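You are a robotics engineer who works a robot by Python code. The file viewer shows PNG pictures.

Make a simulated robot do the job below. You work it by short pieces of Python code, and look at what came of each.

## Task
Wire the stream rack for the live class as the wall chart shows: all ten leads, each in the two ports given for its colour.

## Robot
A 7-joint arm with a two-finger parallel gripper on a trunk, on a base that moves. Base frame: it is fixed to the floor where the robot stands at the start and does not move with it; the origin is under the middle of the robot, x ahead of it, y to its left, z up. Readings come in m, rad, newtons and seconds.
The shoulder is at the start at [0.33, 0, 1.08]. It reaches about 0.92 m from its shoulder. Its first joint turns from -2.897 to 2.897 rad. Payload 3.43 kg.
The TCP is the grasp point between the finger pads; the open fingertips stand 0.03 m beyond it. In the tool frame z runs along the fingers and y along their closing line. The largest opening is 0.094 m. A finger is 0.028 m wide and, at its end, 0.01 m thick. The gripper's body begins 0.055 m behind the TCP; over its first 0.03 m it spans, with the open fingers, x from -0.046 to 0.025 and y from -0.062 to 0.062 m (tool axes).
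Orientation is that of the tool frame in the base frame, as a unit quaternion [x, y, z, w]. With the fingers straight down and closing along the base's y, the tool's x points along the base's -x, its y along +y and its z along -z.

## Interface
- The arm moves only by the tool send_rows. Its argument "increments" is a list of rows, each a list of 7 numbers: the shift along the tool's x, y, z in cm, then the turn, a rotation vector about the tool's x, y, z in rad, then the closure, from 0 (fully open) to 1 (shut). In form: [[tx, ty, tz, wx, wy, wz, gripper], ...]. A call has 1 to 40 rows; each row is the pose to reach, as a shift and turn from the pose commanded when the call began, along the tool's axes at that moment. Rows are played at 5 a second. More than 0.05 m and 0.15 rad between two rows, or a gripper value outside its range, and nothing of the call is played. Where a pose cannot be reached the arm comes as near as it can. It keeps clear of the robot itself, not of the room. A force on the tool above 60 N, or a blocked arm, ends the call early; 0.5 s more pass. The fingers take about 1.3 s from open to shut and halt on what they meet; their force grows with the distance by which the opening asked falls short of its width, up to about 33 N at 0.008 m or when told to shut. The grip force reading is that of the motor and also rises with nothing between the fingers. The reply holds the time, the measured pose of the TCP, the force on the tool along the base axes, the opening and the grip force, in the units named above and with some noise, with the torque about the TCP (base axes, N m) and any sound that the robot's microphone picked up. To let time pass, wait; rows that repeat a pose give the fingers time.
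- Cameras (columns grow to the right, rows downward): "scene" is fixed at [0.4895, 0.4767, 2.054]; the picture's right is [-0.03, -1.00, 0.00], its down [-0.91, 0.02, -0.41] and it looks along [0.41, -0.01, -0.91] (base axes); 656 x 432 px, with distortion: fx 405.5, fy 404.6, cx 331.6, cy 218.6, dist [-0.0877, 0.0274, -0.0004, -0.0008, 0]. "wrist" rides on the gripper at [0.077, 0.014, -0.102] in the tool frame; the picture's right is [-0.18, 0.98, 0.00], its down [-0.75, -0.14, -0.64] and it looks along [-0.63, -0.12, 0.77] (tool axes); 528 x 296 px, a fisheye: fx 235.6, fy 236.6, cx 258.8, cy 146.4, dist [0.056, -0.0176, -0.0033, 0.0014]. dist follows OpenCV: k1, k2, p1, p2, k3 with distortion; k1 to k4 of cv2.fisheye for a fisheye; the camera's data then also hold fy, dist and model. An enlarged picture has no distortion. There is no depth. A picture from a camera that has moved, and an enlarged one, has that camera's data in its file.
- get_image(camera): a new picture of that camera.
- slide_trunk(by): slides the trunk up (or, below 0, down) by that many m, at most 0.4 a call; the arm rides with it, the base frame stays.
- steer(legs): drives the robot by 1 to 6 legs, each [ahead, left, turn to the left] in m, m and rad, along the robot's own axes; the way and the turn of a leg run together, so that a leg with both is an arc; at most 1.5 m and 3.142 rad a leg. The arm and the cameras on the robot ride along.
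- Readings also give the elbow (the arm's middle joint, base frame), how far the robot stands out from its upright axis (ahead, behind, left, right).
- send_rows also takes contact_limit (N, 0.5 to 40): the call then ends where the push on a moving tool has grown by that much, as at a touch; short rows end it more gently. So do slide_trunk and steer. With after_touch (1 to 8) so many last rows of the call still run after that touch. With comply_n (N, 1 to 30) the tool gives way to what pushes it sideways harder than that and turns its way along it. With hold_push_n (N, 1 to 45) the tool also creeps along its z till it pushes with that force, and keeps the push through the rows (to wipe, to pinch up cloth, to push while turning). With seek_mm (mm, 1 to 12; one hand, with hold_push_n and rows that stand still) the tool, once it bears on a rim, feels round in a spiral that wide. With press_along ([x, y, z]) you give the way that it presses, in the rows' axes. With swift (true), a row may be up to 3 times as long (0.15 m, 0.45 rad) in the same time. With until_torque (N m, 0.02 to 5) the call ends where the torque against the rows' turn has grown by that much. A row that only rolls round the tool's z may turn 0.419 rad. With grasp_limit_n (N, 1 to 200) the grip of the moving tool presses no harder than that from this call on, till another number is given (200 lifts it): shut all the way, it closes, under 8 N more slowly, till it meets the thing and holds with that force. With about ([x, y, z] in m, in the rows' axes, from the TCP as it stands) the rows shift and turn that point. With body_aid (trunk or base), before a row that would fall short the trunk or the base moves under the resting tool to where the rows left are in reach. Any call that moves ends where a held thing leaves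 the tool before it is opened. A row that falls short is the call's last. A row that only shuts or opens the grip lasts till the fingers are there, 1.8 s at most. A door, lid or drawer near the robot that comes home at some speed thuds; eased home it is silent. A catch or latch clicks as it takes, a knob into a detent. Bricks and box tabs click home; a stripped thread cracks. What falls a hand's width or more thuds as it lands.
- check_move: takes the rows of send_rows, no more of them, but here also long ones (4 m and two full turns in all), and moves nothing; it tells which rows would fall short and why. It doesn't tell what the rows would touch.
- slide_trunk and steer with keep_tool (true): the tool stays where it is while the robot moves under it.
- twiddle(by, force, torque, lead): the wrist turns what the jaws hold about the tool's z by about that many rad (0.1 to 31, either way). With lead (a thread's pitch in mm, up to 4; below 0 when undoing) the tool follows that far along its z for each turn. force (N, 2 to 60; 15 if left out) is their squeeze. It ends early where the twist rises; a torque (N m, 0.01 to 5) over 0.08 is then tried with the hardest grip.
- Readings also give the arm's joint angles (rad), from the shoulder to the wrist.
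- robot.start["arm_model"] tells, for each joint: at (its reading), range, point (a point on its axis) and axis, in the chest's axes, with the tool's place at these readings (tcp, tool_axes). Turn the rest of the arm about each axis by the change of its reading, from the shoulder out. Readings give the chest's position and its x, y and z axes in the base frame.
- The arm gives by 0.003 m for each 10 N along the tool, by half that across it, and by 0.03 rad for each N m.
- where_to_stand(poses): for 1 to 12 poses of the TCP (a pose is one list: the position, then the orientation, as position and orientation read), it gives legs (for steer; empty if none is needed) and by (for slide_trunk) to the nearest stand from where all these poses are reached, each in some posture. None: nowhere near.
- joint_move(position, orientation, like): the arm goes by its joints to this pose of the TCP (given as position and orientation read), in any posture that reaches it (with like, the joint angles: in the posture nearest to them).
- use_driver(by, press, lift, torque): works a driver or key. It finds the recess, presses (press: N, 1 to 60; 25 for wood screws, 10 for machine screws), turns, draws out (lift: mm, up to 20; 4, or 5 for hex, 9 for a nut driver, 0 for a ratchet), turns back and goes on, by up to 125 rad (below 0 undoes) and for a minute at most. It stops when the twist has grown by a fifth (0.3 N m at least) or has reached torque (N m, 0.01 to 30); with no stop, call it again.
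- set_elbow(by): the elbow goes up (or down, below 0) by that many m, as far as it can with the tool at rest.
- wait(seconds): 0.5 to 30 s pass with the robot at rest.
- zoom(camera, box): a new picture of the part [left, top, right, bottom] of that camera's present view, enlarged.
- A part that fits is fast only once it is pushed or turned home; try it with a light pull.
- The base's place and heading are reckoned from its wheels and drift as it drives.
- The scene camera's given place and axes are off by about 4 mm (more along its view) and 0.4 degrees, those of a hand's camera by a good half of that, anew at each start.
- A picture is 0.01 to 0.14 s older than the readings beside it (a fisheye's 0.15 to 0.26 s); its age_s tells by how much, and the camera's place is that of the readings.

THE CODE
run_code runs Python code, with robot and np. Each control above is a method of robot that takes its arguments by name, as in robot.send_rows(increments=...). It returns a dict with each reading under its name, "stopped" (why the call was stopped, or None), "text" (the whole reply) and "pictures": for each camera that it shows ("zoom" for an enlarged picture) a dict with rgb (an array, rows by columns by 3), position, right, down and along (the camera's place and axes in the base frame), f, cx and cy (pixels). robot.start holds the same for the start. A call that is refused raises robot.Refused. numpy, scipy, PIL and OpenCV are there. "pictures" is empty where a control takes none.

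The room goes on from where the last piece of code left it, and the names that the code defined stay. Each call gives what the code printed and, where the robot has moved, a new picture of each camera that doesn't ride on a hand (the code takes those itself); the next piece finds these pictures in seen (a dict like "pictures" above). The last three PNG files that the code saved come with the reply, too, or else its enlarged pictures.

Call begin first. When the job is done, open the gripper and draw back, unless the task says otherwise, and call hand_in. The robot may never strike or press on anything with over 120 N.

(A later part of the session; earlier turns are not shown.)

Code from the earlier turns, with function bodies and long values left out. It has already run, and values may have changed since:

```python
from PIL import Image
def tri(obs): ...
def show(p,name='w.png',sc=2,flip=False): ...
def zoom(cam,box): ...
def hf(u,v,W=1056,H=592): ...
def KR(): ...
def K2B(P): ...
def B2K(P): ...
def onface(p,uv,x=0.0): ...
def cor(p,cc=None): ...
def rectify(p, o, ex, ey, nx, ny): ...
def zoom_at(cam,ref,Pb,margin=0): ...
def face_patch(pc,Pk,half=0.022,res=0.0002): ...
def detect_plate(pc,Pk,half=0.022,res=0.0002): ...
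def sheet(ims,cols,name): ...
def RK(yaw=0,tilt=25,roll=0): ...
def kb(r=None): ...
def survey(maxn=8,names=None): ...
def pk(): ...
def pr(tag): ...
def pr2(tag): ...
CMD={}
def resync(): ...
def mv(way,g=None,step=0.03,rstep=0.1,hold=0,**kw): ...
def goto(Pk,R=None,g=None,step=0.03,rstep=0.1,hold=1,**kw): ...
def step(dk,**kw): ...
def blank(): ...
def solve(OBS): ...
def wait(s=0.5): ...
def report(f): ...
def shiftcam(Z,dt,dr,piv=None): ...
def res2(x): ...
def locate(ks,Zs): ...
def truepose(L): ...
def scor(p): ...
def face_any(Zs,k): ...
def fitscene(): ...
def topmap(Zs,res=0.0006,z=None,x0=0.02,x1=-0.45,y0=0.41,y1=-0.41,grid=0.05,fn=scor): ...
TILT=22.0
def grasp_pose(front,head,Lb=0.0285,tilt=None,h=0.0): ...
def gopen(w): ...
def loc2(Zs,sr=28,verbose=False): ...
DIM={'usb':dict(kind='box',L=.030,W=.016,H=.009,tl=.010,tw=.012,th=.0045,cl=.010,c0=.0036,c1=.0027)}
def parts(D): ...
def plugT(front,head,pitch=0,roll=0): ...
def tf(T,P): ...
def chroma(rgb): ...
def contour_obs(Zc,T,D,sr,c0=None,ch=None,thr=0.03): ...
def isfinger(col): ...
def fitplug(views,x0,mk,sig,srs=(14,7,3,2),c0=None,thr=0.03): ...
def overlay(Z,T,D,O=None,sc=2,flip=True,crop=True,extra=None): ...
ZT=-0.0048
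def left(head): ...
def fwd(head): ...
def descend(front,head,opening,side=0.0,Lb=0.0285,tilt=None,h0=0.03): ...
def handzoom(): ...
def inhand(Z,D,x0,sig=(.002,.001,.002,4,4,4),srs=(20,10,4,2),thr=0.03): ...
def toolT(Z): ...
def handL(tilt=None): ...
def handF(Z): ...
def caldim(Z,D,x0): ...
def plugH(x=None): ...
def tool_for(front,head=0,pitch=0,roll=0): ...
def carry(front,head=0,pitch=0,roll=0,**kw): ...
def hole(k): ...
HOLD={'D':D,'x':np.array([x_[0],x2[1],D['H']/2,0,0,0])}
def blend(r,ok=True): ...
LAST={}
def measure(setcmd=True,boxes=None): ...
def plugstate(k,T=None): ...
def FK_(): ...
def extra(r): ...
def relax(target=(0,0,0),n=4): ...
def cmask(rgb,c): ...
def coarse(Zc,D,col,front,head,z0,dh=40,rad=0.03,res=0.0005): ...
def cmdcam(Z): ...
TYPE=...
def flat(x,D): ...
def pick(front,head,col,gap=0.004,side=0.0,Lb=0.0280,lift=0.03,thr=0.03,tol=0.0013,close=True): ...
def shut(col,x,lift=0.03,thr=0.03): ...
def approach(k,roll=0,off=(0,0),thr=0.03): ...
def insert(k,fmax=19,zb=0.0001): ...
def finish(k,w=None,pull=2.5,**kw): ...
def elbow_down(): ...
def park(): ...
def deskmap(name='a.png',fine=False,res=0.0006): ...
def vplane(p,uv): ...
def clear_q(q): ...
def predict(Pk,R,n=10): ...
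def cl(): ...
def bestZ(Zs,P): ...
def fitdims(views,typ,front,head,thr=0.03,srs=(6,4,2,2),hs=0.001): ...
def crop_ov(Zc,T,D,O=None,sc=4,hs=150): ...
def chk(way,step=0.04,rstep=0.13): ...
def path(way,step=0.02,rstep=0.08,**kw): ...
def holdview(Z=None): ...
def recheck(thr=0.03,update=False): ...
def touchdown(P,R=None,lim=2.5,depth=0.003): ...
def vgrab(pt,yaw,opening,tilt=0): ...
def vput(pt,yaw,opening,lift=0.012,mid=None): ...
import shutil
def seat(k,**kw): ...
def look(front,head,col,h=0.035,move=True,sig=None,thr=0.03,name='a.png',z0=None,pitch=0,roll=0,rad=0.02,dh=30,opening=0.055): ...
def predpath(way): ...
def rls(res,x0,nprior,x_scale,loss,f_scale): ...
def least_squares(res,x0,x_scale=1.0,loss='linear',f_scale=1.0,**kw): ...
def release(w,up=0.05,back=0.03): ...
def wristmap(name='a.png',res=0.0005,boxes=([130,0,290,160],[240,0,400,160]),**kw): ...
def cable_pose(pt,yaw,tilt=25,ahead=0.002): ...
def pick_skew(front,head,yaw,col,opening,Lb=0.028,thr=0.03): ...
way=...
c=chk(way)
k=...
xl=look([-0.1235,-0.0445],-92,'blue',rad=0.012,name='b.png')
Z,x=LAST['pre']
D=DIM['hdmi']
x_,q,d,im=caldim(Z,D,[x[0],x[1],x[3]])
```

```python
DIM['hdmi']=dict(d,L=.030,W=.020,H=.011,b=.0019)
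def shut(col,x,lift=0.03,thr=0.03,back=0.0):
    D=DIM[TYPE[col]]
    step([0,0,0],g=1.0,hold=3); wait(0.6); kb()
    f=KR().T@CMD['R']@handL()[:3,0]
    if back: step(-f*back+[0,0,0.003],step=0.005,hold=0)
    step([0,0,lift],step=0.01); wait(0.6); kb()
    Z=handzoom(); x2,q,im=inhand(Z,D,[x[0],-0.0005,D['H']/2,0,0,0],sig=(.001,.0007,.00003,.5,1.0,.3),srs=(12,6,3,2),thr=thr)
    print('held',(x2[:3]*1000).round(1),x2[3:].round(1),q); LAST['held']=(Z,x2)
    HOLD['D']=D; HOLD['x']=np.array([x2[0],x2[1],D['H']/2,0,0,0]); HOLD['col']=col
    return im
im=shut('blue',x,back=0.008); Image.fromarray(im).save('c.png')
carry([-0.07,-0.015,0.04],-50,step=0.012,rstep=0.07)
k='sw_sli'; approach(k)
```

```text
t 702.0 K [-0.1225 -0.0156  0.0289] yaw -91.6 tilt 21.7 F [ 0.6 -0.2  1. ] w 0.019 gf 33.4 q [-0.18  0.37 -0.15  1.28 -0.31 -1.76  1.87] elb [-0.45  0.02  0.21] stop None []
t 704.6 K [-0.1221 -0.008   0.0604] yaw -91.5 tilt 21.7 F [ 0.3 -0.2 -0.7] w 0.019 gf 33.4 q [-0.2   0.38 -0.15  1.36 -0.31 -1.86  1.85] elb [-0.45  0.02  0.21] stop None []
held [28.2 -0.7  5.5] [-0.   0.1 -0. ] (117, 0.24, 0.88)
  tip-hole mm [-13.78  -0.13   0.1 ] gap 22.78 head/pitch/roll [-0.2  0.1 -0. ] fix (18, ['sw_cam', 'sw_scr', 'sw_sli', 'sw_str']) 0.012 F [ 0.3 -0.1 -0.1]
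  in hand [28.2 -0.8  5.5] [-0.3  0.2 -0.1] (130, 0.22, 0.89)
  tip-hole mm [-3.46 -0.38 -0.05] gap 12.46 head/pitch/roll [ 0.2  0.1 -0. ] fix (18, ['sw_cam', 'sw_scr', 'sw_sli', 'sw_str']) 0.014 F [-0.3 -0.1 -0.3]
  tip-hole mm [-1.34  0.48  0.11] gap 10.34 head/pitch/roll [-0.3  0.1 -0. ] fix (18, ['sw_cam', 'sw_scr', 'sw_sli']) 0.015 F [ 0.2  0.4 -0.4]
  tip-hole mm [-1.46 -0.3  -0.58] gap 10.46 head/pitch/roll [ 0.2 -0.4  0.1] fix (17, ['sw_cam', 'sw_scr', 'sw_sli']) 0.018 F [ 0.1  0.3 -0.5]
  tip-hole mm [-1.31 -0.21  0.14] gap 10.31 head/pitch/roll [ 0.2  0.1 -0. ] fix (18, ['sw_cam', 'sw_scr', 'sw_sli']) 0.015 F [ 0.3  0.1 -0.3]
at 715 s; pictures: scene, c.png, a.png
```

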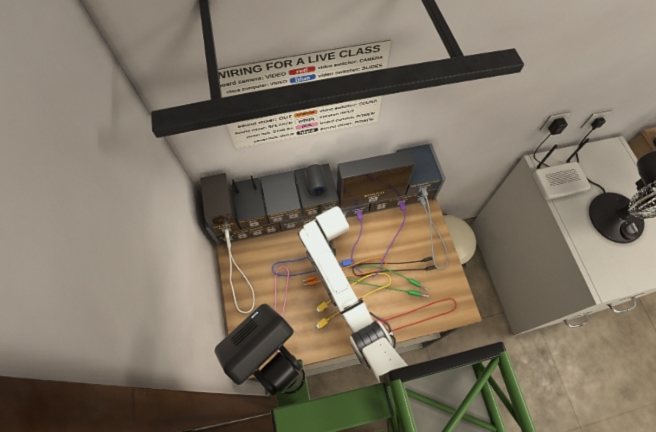

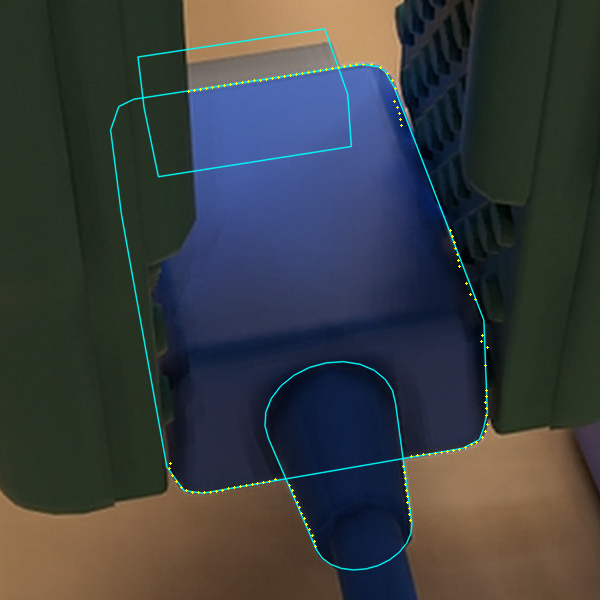

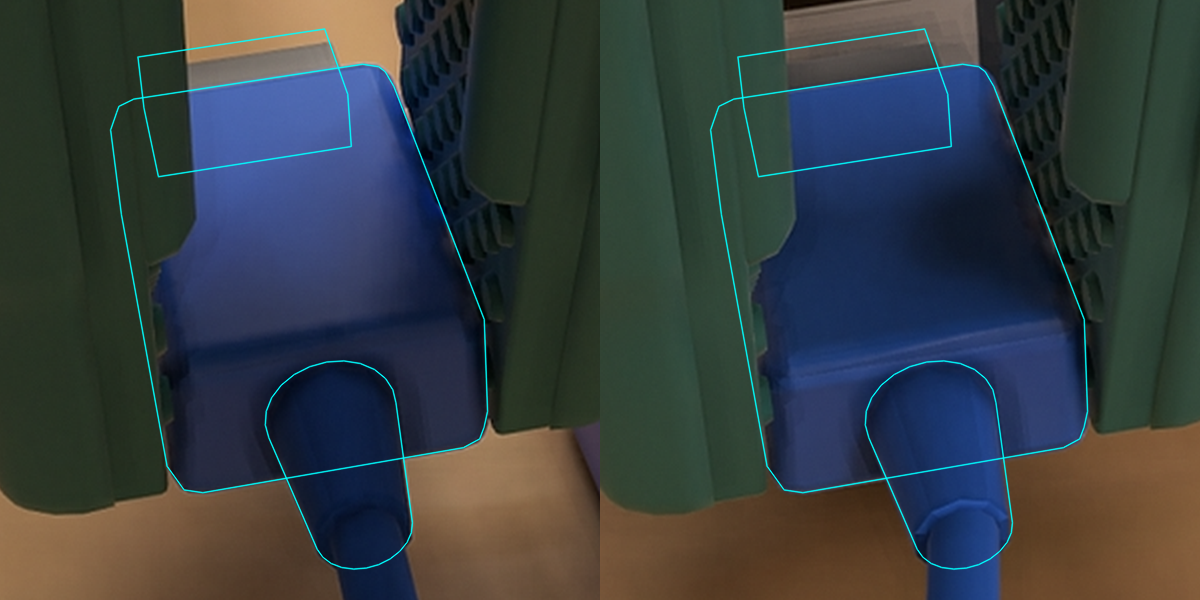

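```python
if seat(k):
    goto([-0.12,0.0,0.11],RK(-60,TILT),step=0.03,rstep=0.12)
    xl=look([-0.158,-0.042],-90,'blue',rad=0.012,h=0.04,name='c.png')
    w=wristmap('a.png',res=0.0003,boxes=([170,0,350,170],),x0=-0.08,x1=-0.26,y0=0.10,y1=-0.16,grid=0.02)
```

```text
tip-hole mm [2.85 0.19 0.08] gap 6.15 head/pitch/roll [ 0.2 -0.1  0. ] fix (16, ['sw_cam', 'sw_scr', 'sw_sli']) 0.014 F [-5.4  0.5  1. ]
  log [[0.0, -0.3, -1.3], [-1.3, 0.1, -1.6], [-3.3, 0.3, -1.4], [-5.3, 0.5, 0.7], [-7.3, -0.7, 2.0], [-9.4, -0.2, 2.6], [-11.4, -0.6, 2.6], ([-9.0, 0.1, 1.6], ['heard: snap']), [-9.0, -0.3, 2.1], [-13.3, 0.1, 2.9], [-16.3, 0.1, 3.2], [-19.2, -0.8, 4.8]]
  tip-hole mm [ 9.38  0.12 -0.03] gap -0.38 head/pitch/roll [ 0.1 -0.9 -0.1] fix (17, ['sw_cam', 'sw_scr', 'sw_sli']) 0.014 F [-19.6  -1.5   4.6]
  in hand [28.1 -0.7  5.5] [ 0.   0.2 -0.2] (128, 0.18, 0.88)
(['heard: snap'], np.float64(0.00037695816015929744))
  relaxed [ 2.4 -0.5  0.7] []
  relaxed [ 2.4 -0.5  0.7] []
  tip-hole mm [9.3  0.1  0.11] gap -0.30 head/pitch/roll [ 0.1  0.3 -0. ] fix (17, ['sw_cam', 'sw_scr', 'sw_sli']) 0.013 F [ 2.7 -0.7  0.5]
  relaxed [-0.   1.4 -0.9] []
t 738.3 K [-0.0257  0.0113  0.0558] yaw 0.1 tilt 21.9 F [ 0.2  0.1 -0.3] w 0.0297 gf 0.1 q [ 0.02  0.4  -0.3   1.37  0.02 -1.39  0.27] elb [-0.44 -0.01  0.21] stop None []
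t 740.9 K [-0.0546  0.0117  0.106 ] yaw 0.2 tilt 21.9 F [ 0.  -0.   0.1] w 0.0297 gf 0.1 q [ 0.02  0.35 -0.29  1.61  0.   -1.57  0.26] elb [-0.46 -0.01  0.2 ] stop None []
look score 0.88 front [-0.1583 -0.0405] z-flat -0.2 mm head/pitch/roll [-91.2  -1.2  -1.9] (184, 0.47, 0.95)
at 746 s; pictures: scene, b.png, c.png, a.png
```

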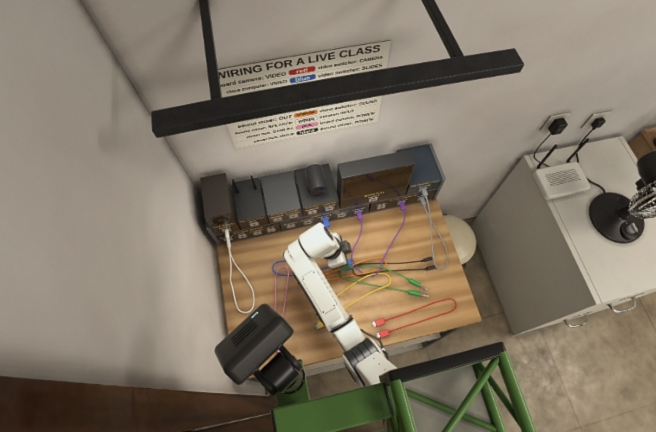

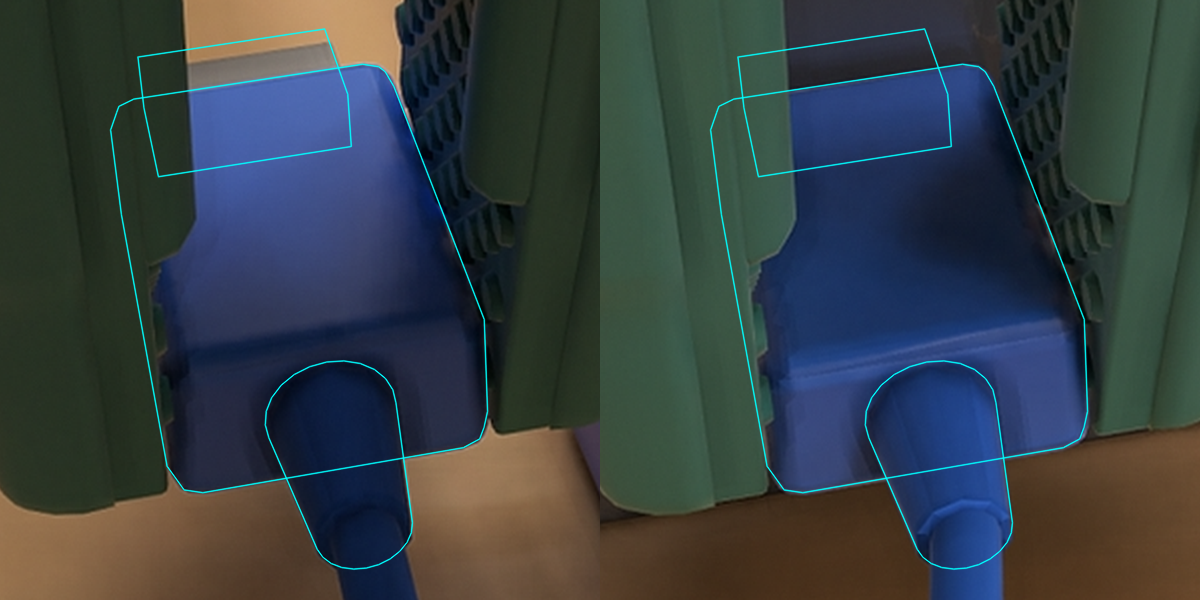

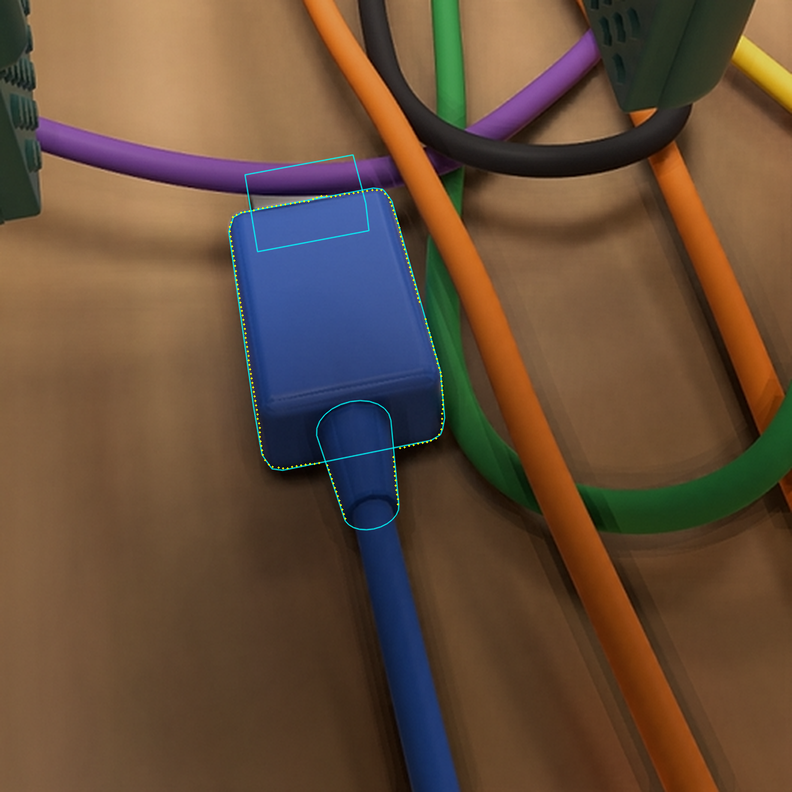

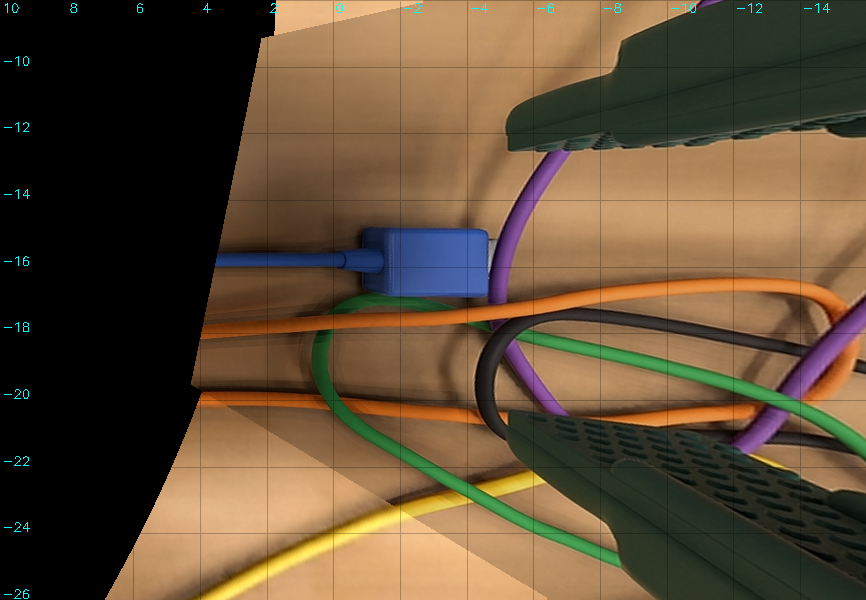

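```python
P,R=cable_pose([-0.1575,0.018],-90,TILT)
goto(P+[0,0,0.03],R,g=gopen(0.011),hold=4); wait(0.5); show(zoom('wrist',[190,10,330,150]),'a.png',1.3,True)
touchdown(P,R); kb(); print((pk()-P).round(4))
step([0,0,0],g=1.0,hold=3); wait(0.5); kb()
step([0.002,0.012,0.004],step=0.005); step([0.03,0.0,0.0],step=0.006); wait(0.5)
show(zoom('wrist',[150,10,370,190]),'b.png',1.3,True)
step([0,0,-0.003],step=0.003); step([0,0,0],g=gopen(0.014),hold=3); wait(0.5); step([0,0,0.035],step=0.012)
xl=look([-0.132,-0.03],-95,'blue',rad=0.015,name='c.png')
```

```text
t 750.9 K [-0.1573  0.0191  0.028 ] yaw -90.2 tilt 22.3 F [-0.5  0.   0.9] w 0.0105 gf 0.5 q [-0.27  0.28 -0.14  1.4  -0.33 -1.82  1.92] elb [-0.48  0.02  0.2 ] stop None []
[ 0.0002  0.0008 -0.0003]
t 752.7 K [-0.1572  0.0193  0.028 ] yaw -90.2 tilt 22.3 F [-0.3  0.6  0.8] w 0.0025 gf 33.2 q [-0.27  0.28 -0.14  1.4  -0.33 -1.82  1.92] elb [-0.48  0.02  0.2 ] stop None []
look score 0.86 front [-0.1227 -0.034 ] z-flat -0.2 mm head/pitch/roll [-80.7  -1.   -0.8] (181, 0.3, 0.87)
at 761 s; pictures: scene, a.png, b.png, c.png
```

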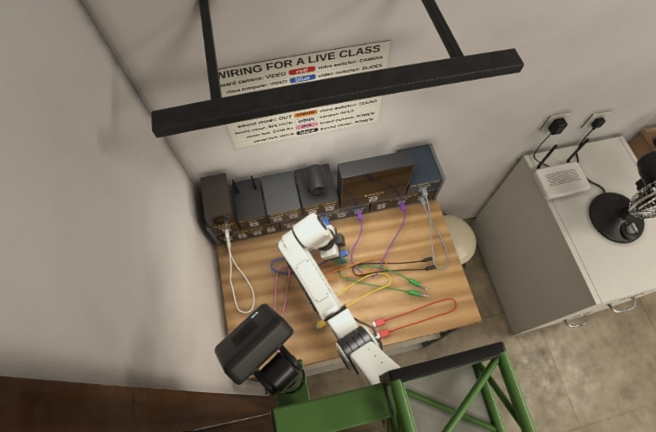

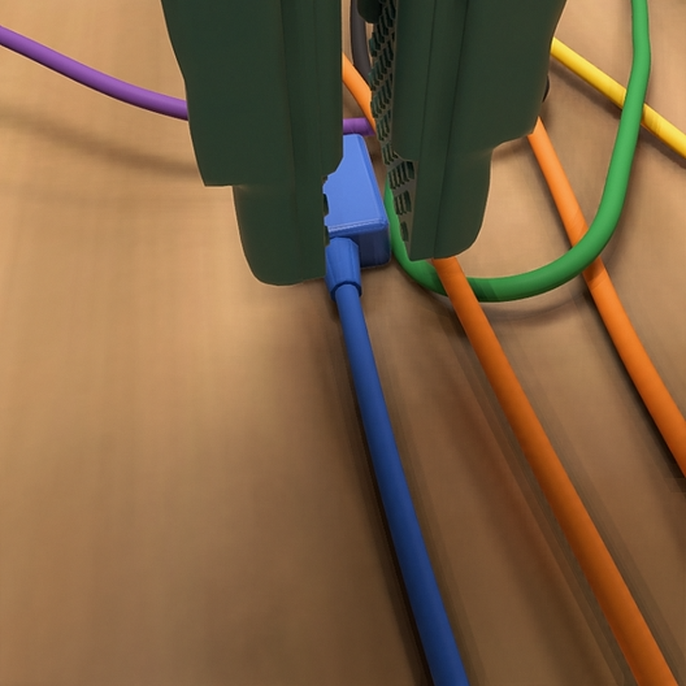

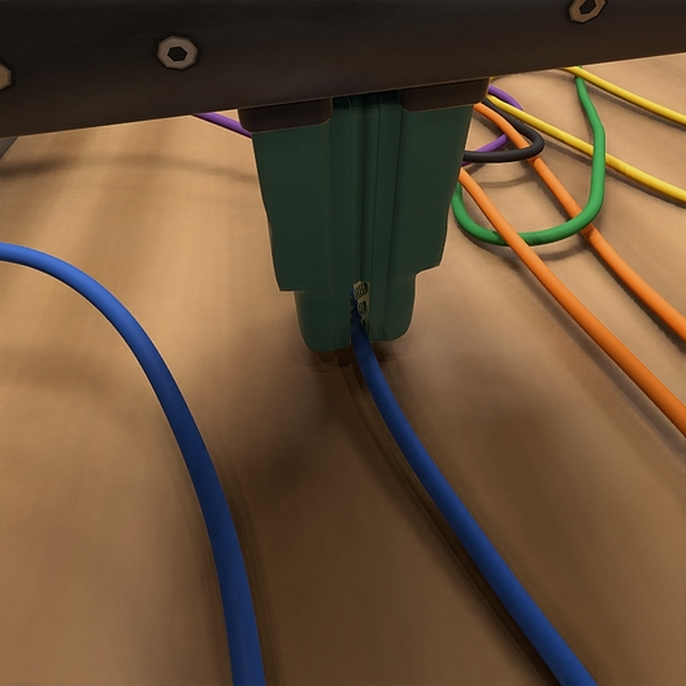

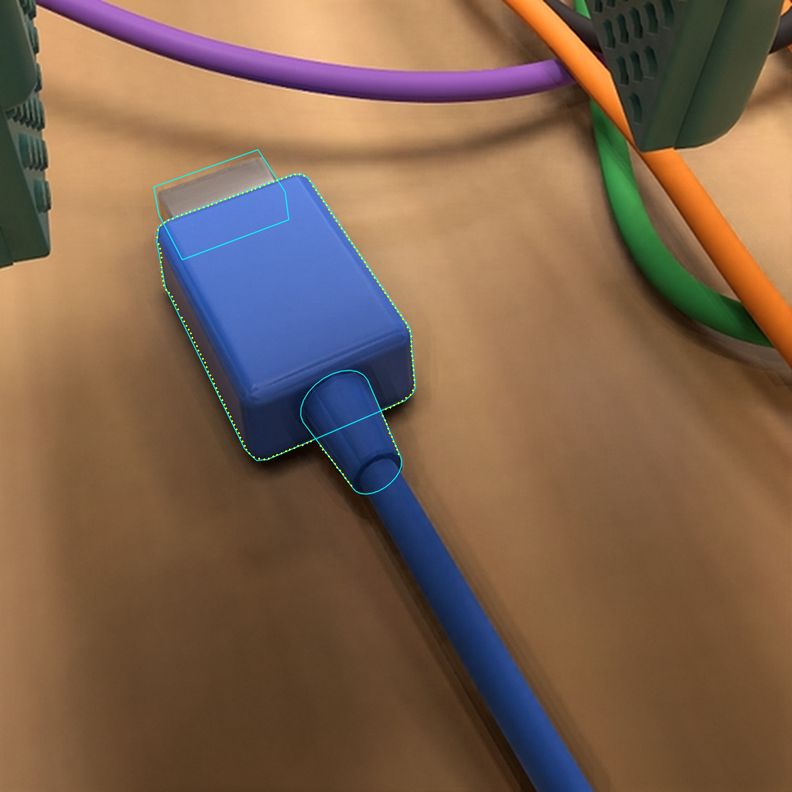

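```python
fr,hd=flat(xl,DIM['hdmi']); pick(fr,hd,'blue',gap=0.004); shutil.copy('a.png','c.png')
path([tool_for([-0.12,-0.06,0.06],-75),tool_for([-0.10,-0.15,0.065],-50),tool_for([-0.055,-0.185,0.045],-12)],step=0.012,rstep=0.07); kb()
k='pc_vid'; approach(k)
```

```text
t 765.8 K [-0.1272 -0.0072  0.0281] yaw -80.7 tilt 21.7 F [-0.4 -0.2  0.9] w 0.0276 gf 0.0 q [-0.2   0.32 -0.14  1.35 -0.33 -1.72  1.7 ] elb [-0.47  0.02  0.2 ] stop None []
above touch height by [-0.0003  0.0007 -0.0002]
astride [28.2 -0.4  5.5] [ 0.4 -0.2 -0.4] (219, 0.17, 0.97)
t 768.0 K [-0.127  -0.007   0.0281] yaw -80.6 tilt 21.8 F [0.1 0.2 1.2] w 0.0189 gf 33.3 q [-0.2   0.32 -0.14  1.35 -0.33 -1.72  1.7 ] elb [-0.47  0.02  0.2 ] stop None []
t 769.9 K [-0.1267 -0.009   0.0577] yaw -80.6 tilt 21.8 F [ 0.  -0.1  0. ] w 0.0189 gf 33.4 q [-0.21  0.32 -0.14  1.43 -0.34 -1.8   1.66] elb [-0.47  0.02  0.2 ] stop None []
held [28.3 -0.7  5.5] [-0.  -0.5  0. ] (117, 0.26, 0.9)
t 775.7 K [-0.0801 -0.1786  0.0723] yaw -11.7 tilt 22.0 F [ 0.1  0.5 -0.1] w 0.0189 gf 32.9 q [ 0.23  0.32 -0.09  1.55  0.   -1.48  0.06] elb [-0.47 -0.05  0.2 ] stop None []
  tip-hole mm [-13.99  -0.67   0.52] gap 22.99 head/pitch/roll [-0.3 -0.1  0. ] fix (13, ['pc_cap', 'pc_vid', 'sw_str']) 0.017 F [-0.2  0.1 -0.3]
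  in hand [28.3 -0.8  5.5] [-0.3 -0.5  0.1] (131, 0.27, 0.91)
  tip-hole mm [-3.42  0.09 -0.17] gap 12.42 head/pitch/roll [ 0.2 -0.1  0.1] fix (13, ['pc_cap', 'pc_vid', 'sw_str']) 0.02 F [-0.1  0.1 -0.3]
  tip-hole mm [-1.79 -0.07 -0.5 ] gap 10.79 head/pitch/roll [ 0.2  0.3 -0.1] fix (14, ['pc_cap', 'pc_vid', 'sw_str']) 0.015 F [-0.2  0.7 -0.2]
  tip-hole mm [-1.68 -0.32 -0.17] gap 10.68 head/pitch/roll [-0.3 -0.2  0.1] fix (13, ['pc_cap', 'pc_vid', 'sw_str']) 0.009 F [ 0.4  0.4 -0.3]
at 781 s; pictures: scene, c.png, a.png
```

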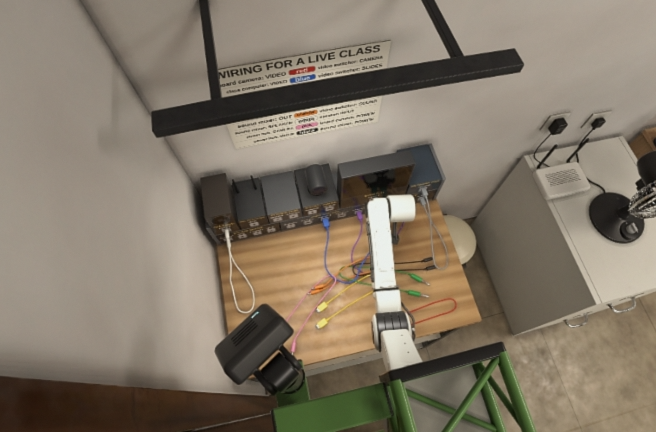

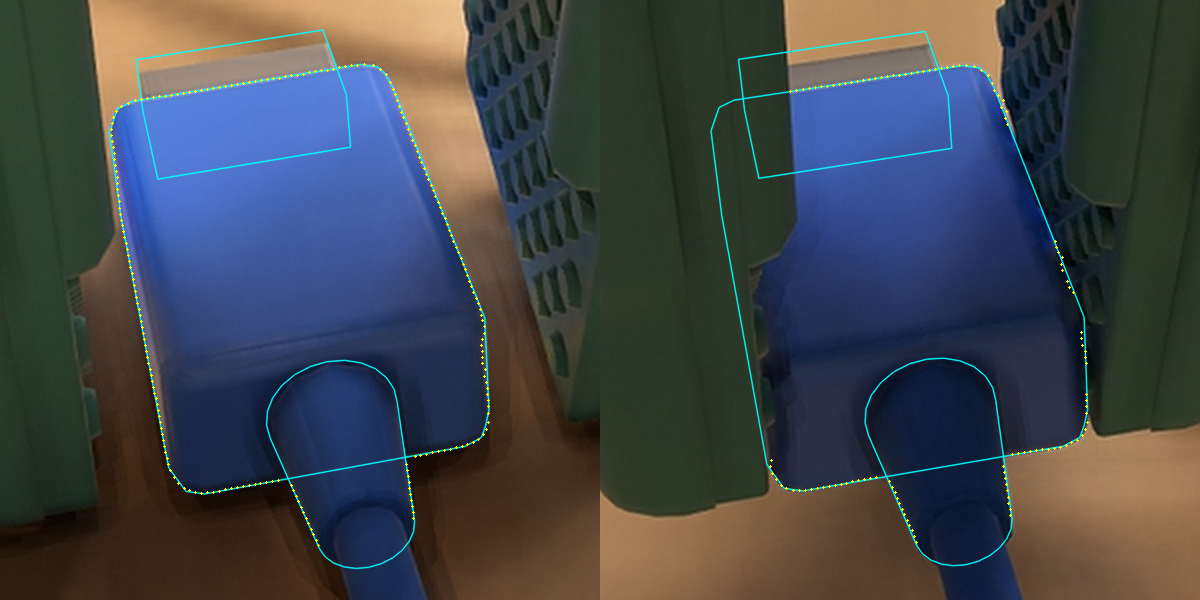

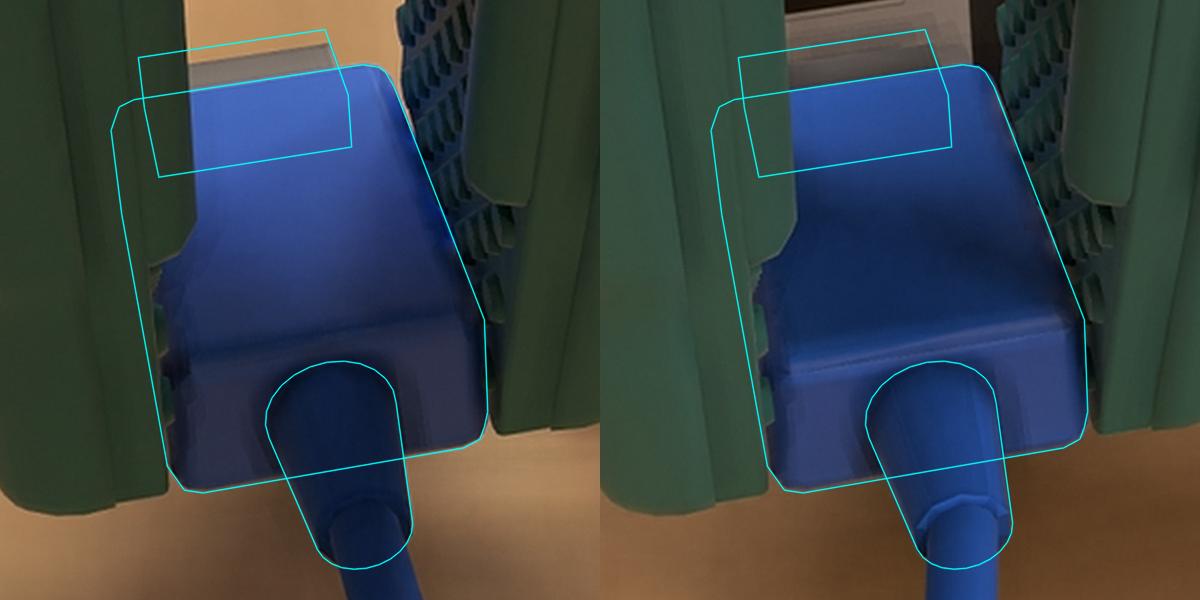

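```python
if seat(k):
    park(); deskmap()
    Zt=zoom('scene',[290,245,400,318]); show(Zt,'c.png',2)
```

```text
tip-hole mm [3.37 0.06 0.25] gap 5.63 head/pitch/roll [-0.3 -0.5  0.1] fix (13, ['pc_cap', 'pc_vid', 'sw_str']) 0.019 F [-6.8  0.4  2.7]
  log [[-0.7, 0.3, 0.5], [-1.9, 0.6, 1.4], [-3.2, -0.5, 1.0], [-7.1, 0.5, 2.6], [-8.1, 1.6, 3.0], [-10.4, 1.2, 3.1], [-10.1, 1.5, 3.1], ([-9.4, 1.1, 3.2], ['heard: snap']), [-10.5, 0.9, 3.4], [-12.5, 1.0, 4.1], [-17.5, 0.8, 5.4], [-20.0, 2.6, 6.5]]
  tip-hole mm [9.02 0.   0.07] gap -0.03 head/pitch/roll [-0.2 -1.2  0.2] fix (13, ['pc_cap', 'pc_vid', 'sw_str']) 0.017 F [-20.3   2.7   6.5]
  in hand [28.3 -0.6  5.5] [ 0.1 -0.4  0.1] (129, 0.21, 0.93)
(['heard: snap'], np.float64(2.390748000117432e-05))
  relaxed [ 1.1 -0.7 -0.7] []
  relaxed [ 2.7 -0.7  0.1] []
  tip-hole mm [ 9.   -0.01  0.22] gap -0.00 head/pitch/roll [-0.3  0.  -0. ] fix (13, ['pc_cap', 'pc_vid', 'sw_str']) 0.015 F [ 2.4 -1.1 -0.1]
  relaxed [-0.8 -0.1 -1.3] []
t 805.6 K [-0.0266 -0.1849  0.0565] yaw -0.3 tilt 21.8 F [-0.5  0.1 -0.2] w 0.0299 gf 0.0 q [ 0.26  0.48 -0.11  1.27  0.11 -1.37 -0.15] elb [-0.42 -0.07  0.23] stop None []
t 808.3 K [-0.0567 -0.1856  0.1066] yaw -0.3 tilt 21.8 F [-0.2  0.4  0.1] w 0.0299 gf 0.0 q [ 0.26  0.42 -0.09  1.52  0.1  -1.56 -0.16] elb [-0.44 -0.06  0.22] stop None []
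at 812 s; pictures: scene, b.png, a.png, c.png
```

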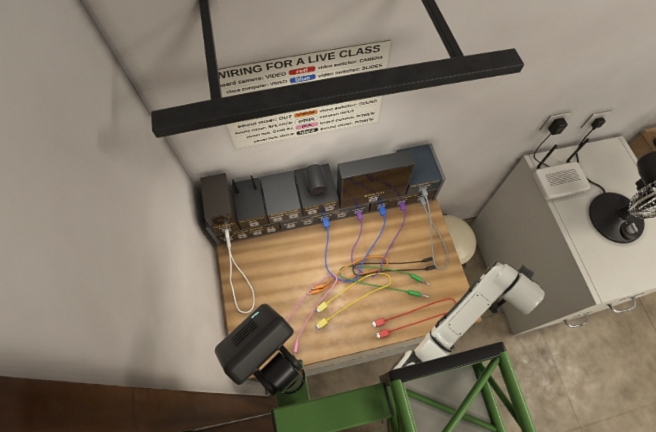

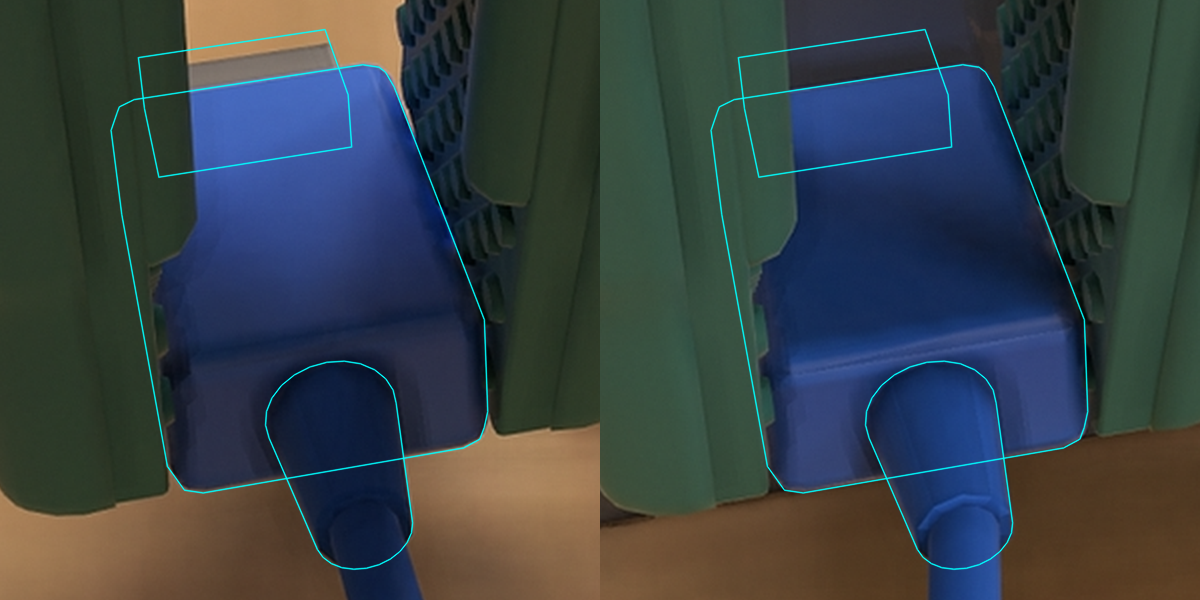

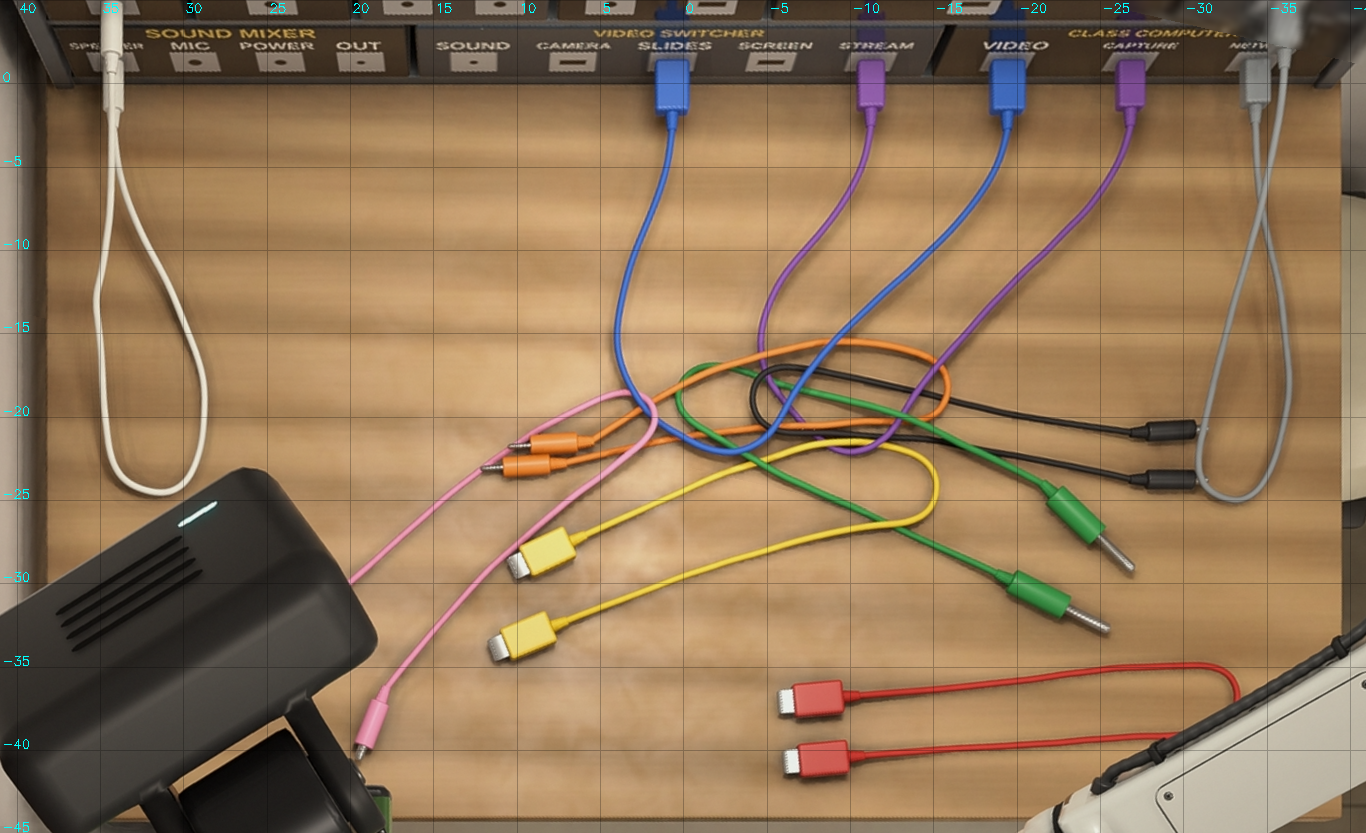

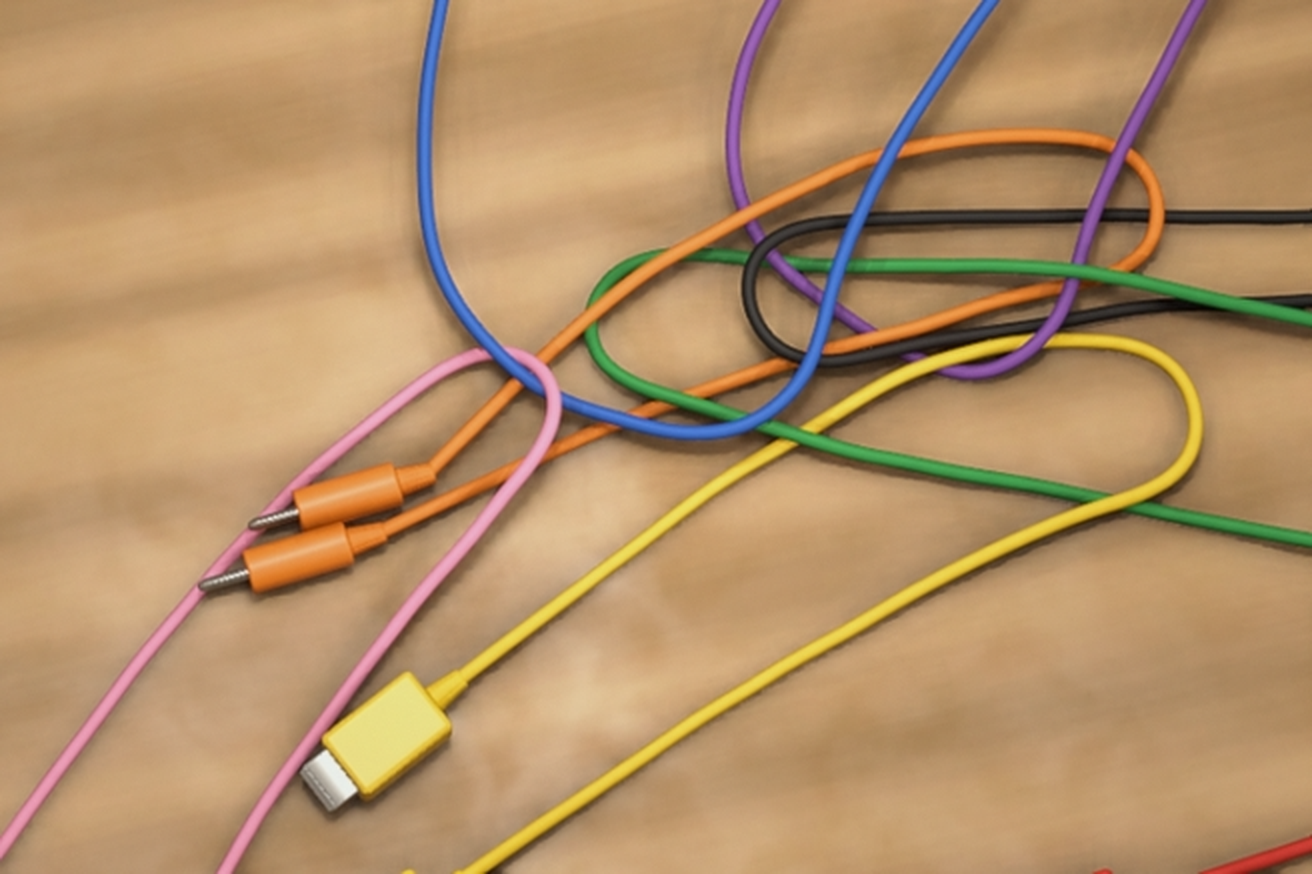

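```python
P,R=cable_pose([-0.190,-0.041],0,32,ahead=0.003)
goto([-0.22,-0.15,0.13],RK(0,30),step=0.04,rstep=0.13,g=gopen(0.05))
goto(P+[0,0,0.045],R); wait(0.7); kb()
Z1=zoom('wrist',[200,10,340,150]); Z1c=cmdcam(Z1); show(Z1,'a.png',2,True)
goto(P+[0,0.01,0.05],RK(-60,25),step=0.03); wait(0.7)
Z2=zoom('wrist',[200,10,340,150]); Z2c=cmdcam(Z2); show(Z2,'b.png',2,True)
```

```text
t 817.5 K [-0.1979 -0.0403  0.0712] yaw -0.2 tilt 32.3 F [0.  0.1 0. ] w 0.0495 gf 0.0 q [ 0.12 -0.15 -0.23  2.05 -0.09 -1.34  0.09] elb [-0.63 -0.01  0.17] stop None []
at 821 s; pictures: scene, a.png, b.png
```

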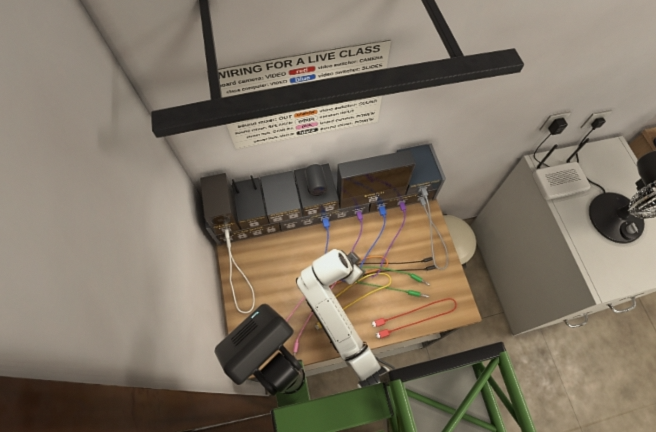

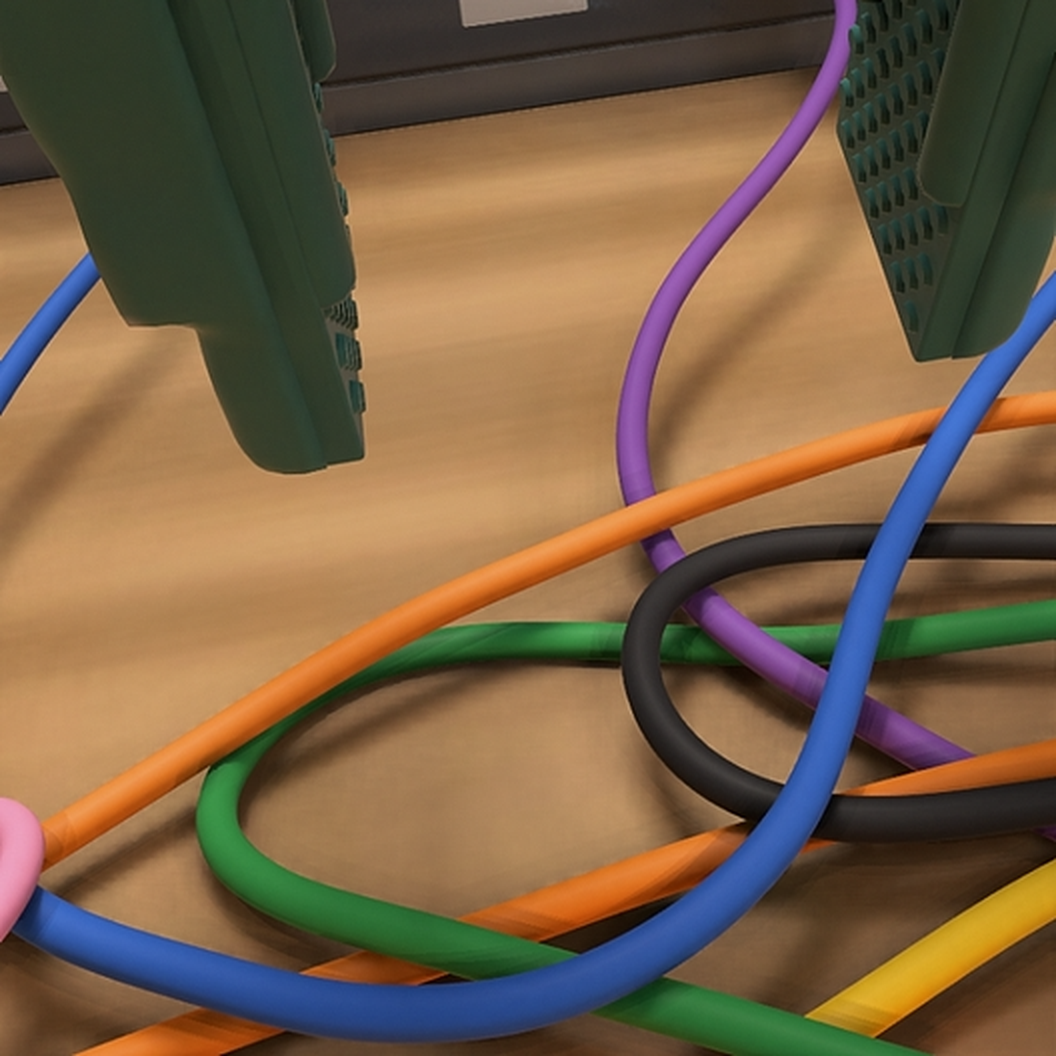

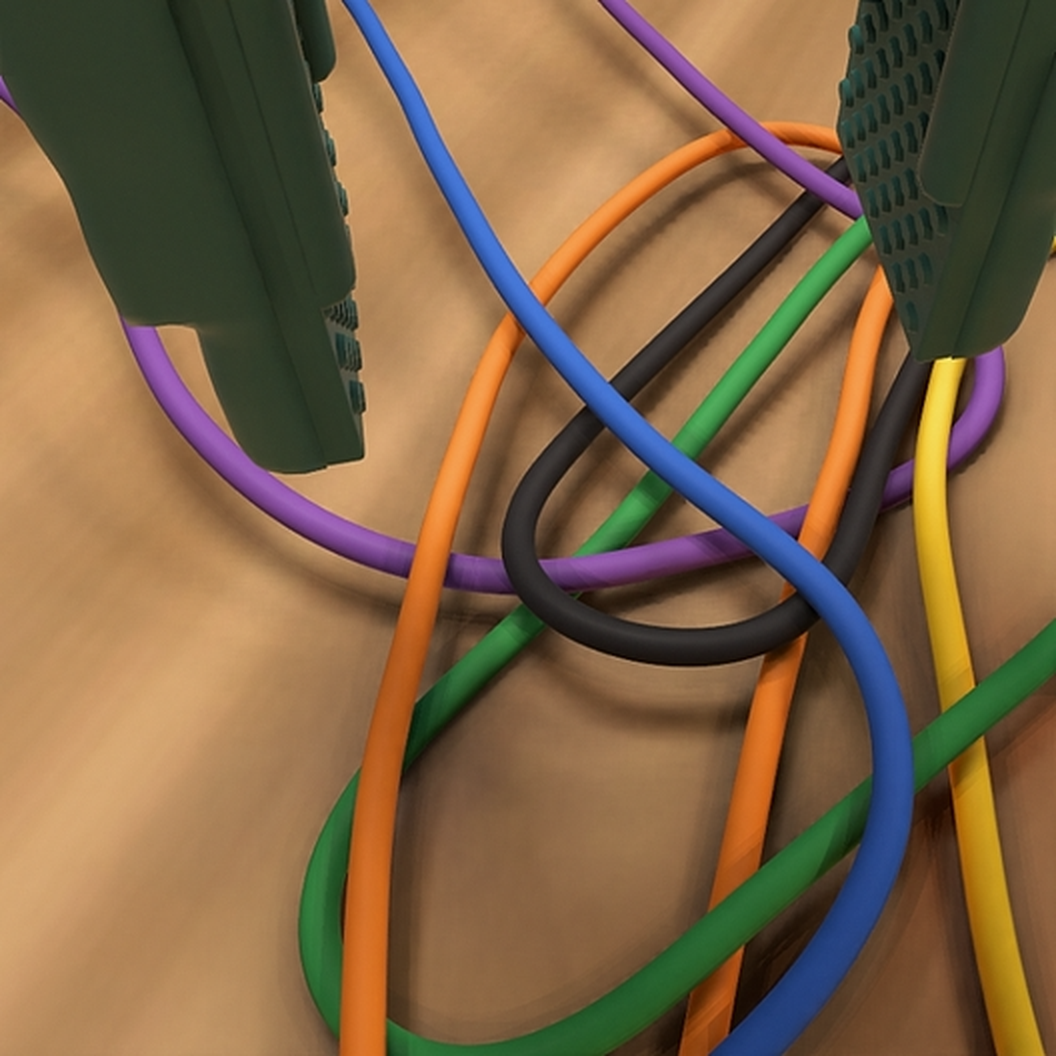

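```python
def curve3d(Za,pa,Zb,pb,n=1056):
    pb=np.array(pb,float); t=np.linspace(0,len(pb)-1,200); cb=np.c_[np.interp(t,range(len(pb)),pb[:,0]),np.interp(t,range(len(pb)),pb[:,1])]
    for a in pa:
        best=min((tri([(Za,hf(*a,n,n)),(Zb,hf(*b,n,n))]) for b in cb),key=lambda r:np.linalg.norm(r[1]))
        print(a,B2K(best[0])-[0,0,ZT],np.linalg.norm(best[1]).round(2))
curve3d(Z1c,[(660,600),(640,660),(660,725),(710,780)],Z2c,[(520,520),(525,580),(560,612),(620,638),(700,648),(770,632),(810,600)])
```

```text
(660, 600) [-0.1776 -0.043   0.0106] 0.12
(640, 660) [-0.1865 -0.0392  0.0109] 0.16
(660, 725) [-0.1957 -0.0396  0.0107] 0.18
(710, 780) [-0.2046 -0.0428  0.0118] 0.05
at 821 s; pictures: none, as the robot has not moved
```

```python
P,R=cable_pose([-0.195,-0.0385],0,32,ahead=0.0); P=P+[0,0,0.005]
goto(P+[0,0,0.035],R,g=gopen(0.011),hold=3); goto(P+[0,0,0.012]); goto(P,step=0.002,contact_limit=2.0); wait(0.5); kb()
show(handzoom(),'a.png',1.2,True)
step([0,0,0],g=1.0,hold=3); wait(0.5); kb()
def draw(d,n,lim=2.5):
    for i in range(n):
        r=step(np.array(d)/n,step=0.008,hold=2); F=FK_(); print(F.round(1),extra(r),end=' ')
        if np.linalg.norm(F)>lim or r['stopped']: print('HALT'); break
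    print(); wait(0.5); kb()
step([0,0.004,0.012],step=0.005)
draw([0.02,0.10,0.035],5)
show(zoom('scene',[300,235,450,335]),'b.png',2)
```

```text
t 827.1 K [-0.2002 -0.0388  0.0326] yaw 0.2 tilt 32.1 F [-0.  -0.1  0.6] w 0.0108 gf 0.0 q [ 0.19 -0.17 -0.29  1.95 -0.1  -1.22  0.08] elb [-0.64 -0.    0.17] stop None []
t 829.0 K [-0.2001 -0.0388  0.0323] yaw 0.2 tilt 32.1 F [-0.1 -0.2 -0. ] w 0.0024 gf 32.9 q [ 0.19 -0.17 -0.29  1.95 -0.1  -1.22  0.08] elb [-0.64 -0.    0.17] stop None []
[ 0.4  0.3 -0.1] [] [ 0.4 -0.1 -0. ] [] [-0.3 -0.1  0.2] [] [-0.5 -0.1 -0.4] [] [-0.2  0.4 -0.1] [] 
t 836.2 K [-0.1793  0.0648  0.0796] yaw 0.2 tilt 32.1 F [ 0.5 -0.6 -0.2] w 0.0024 gf 33.3 q [ 0.05 -0.06 -0.47  1.96 -0.24 -1.38  0.38] elb [-0.61 -0.    0.17] stop None []
at 836 s; pictures: scene, a.png, b.png
```

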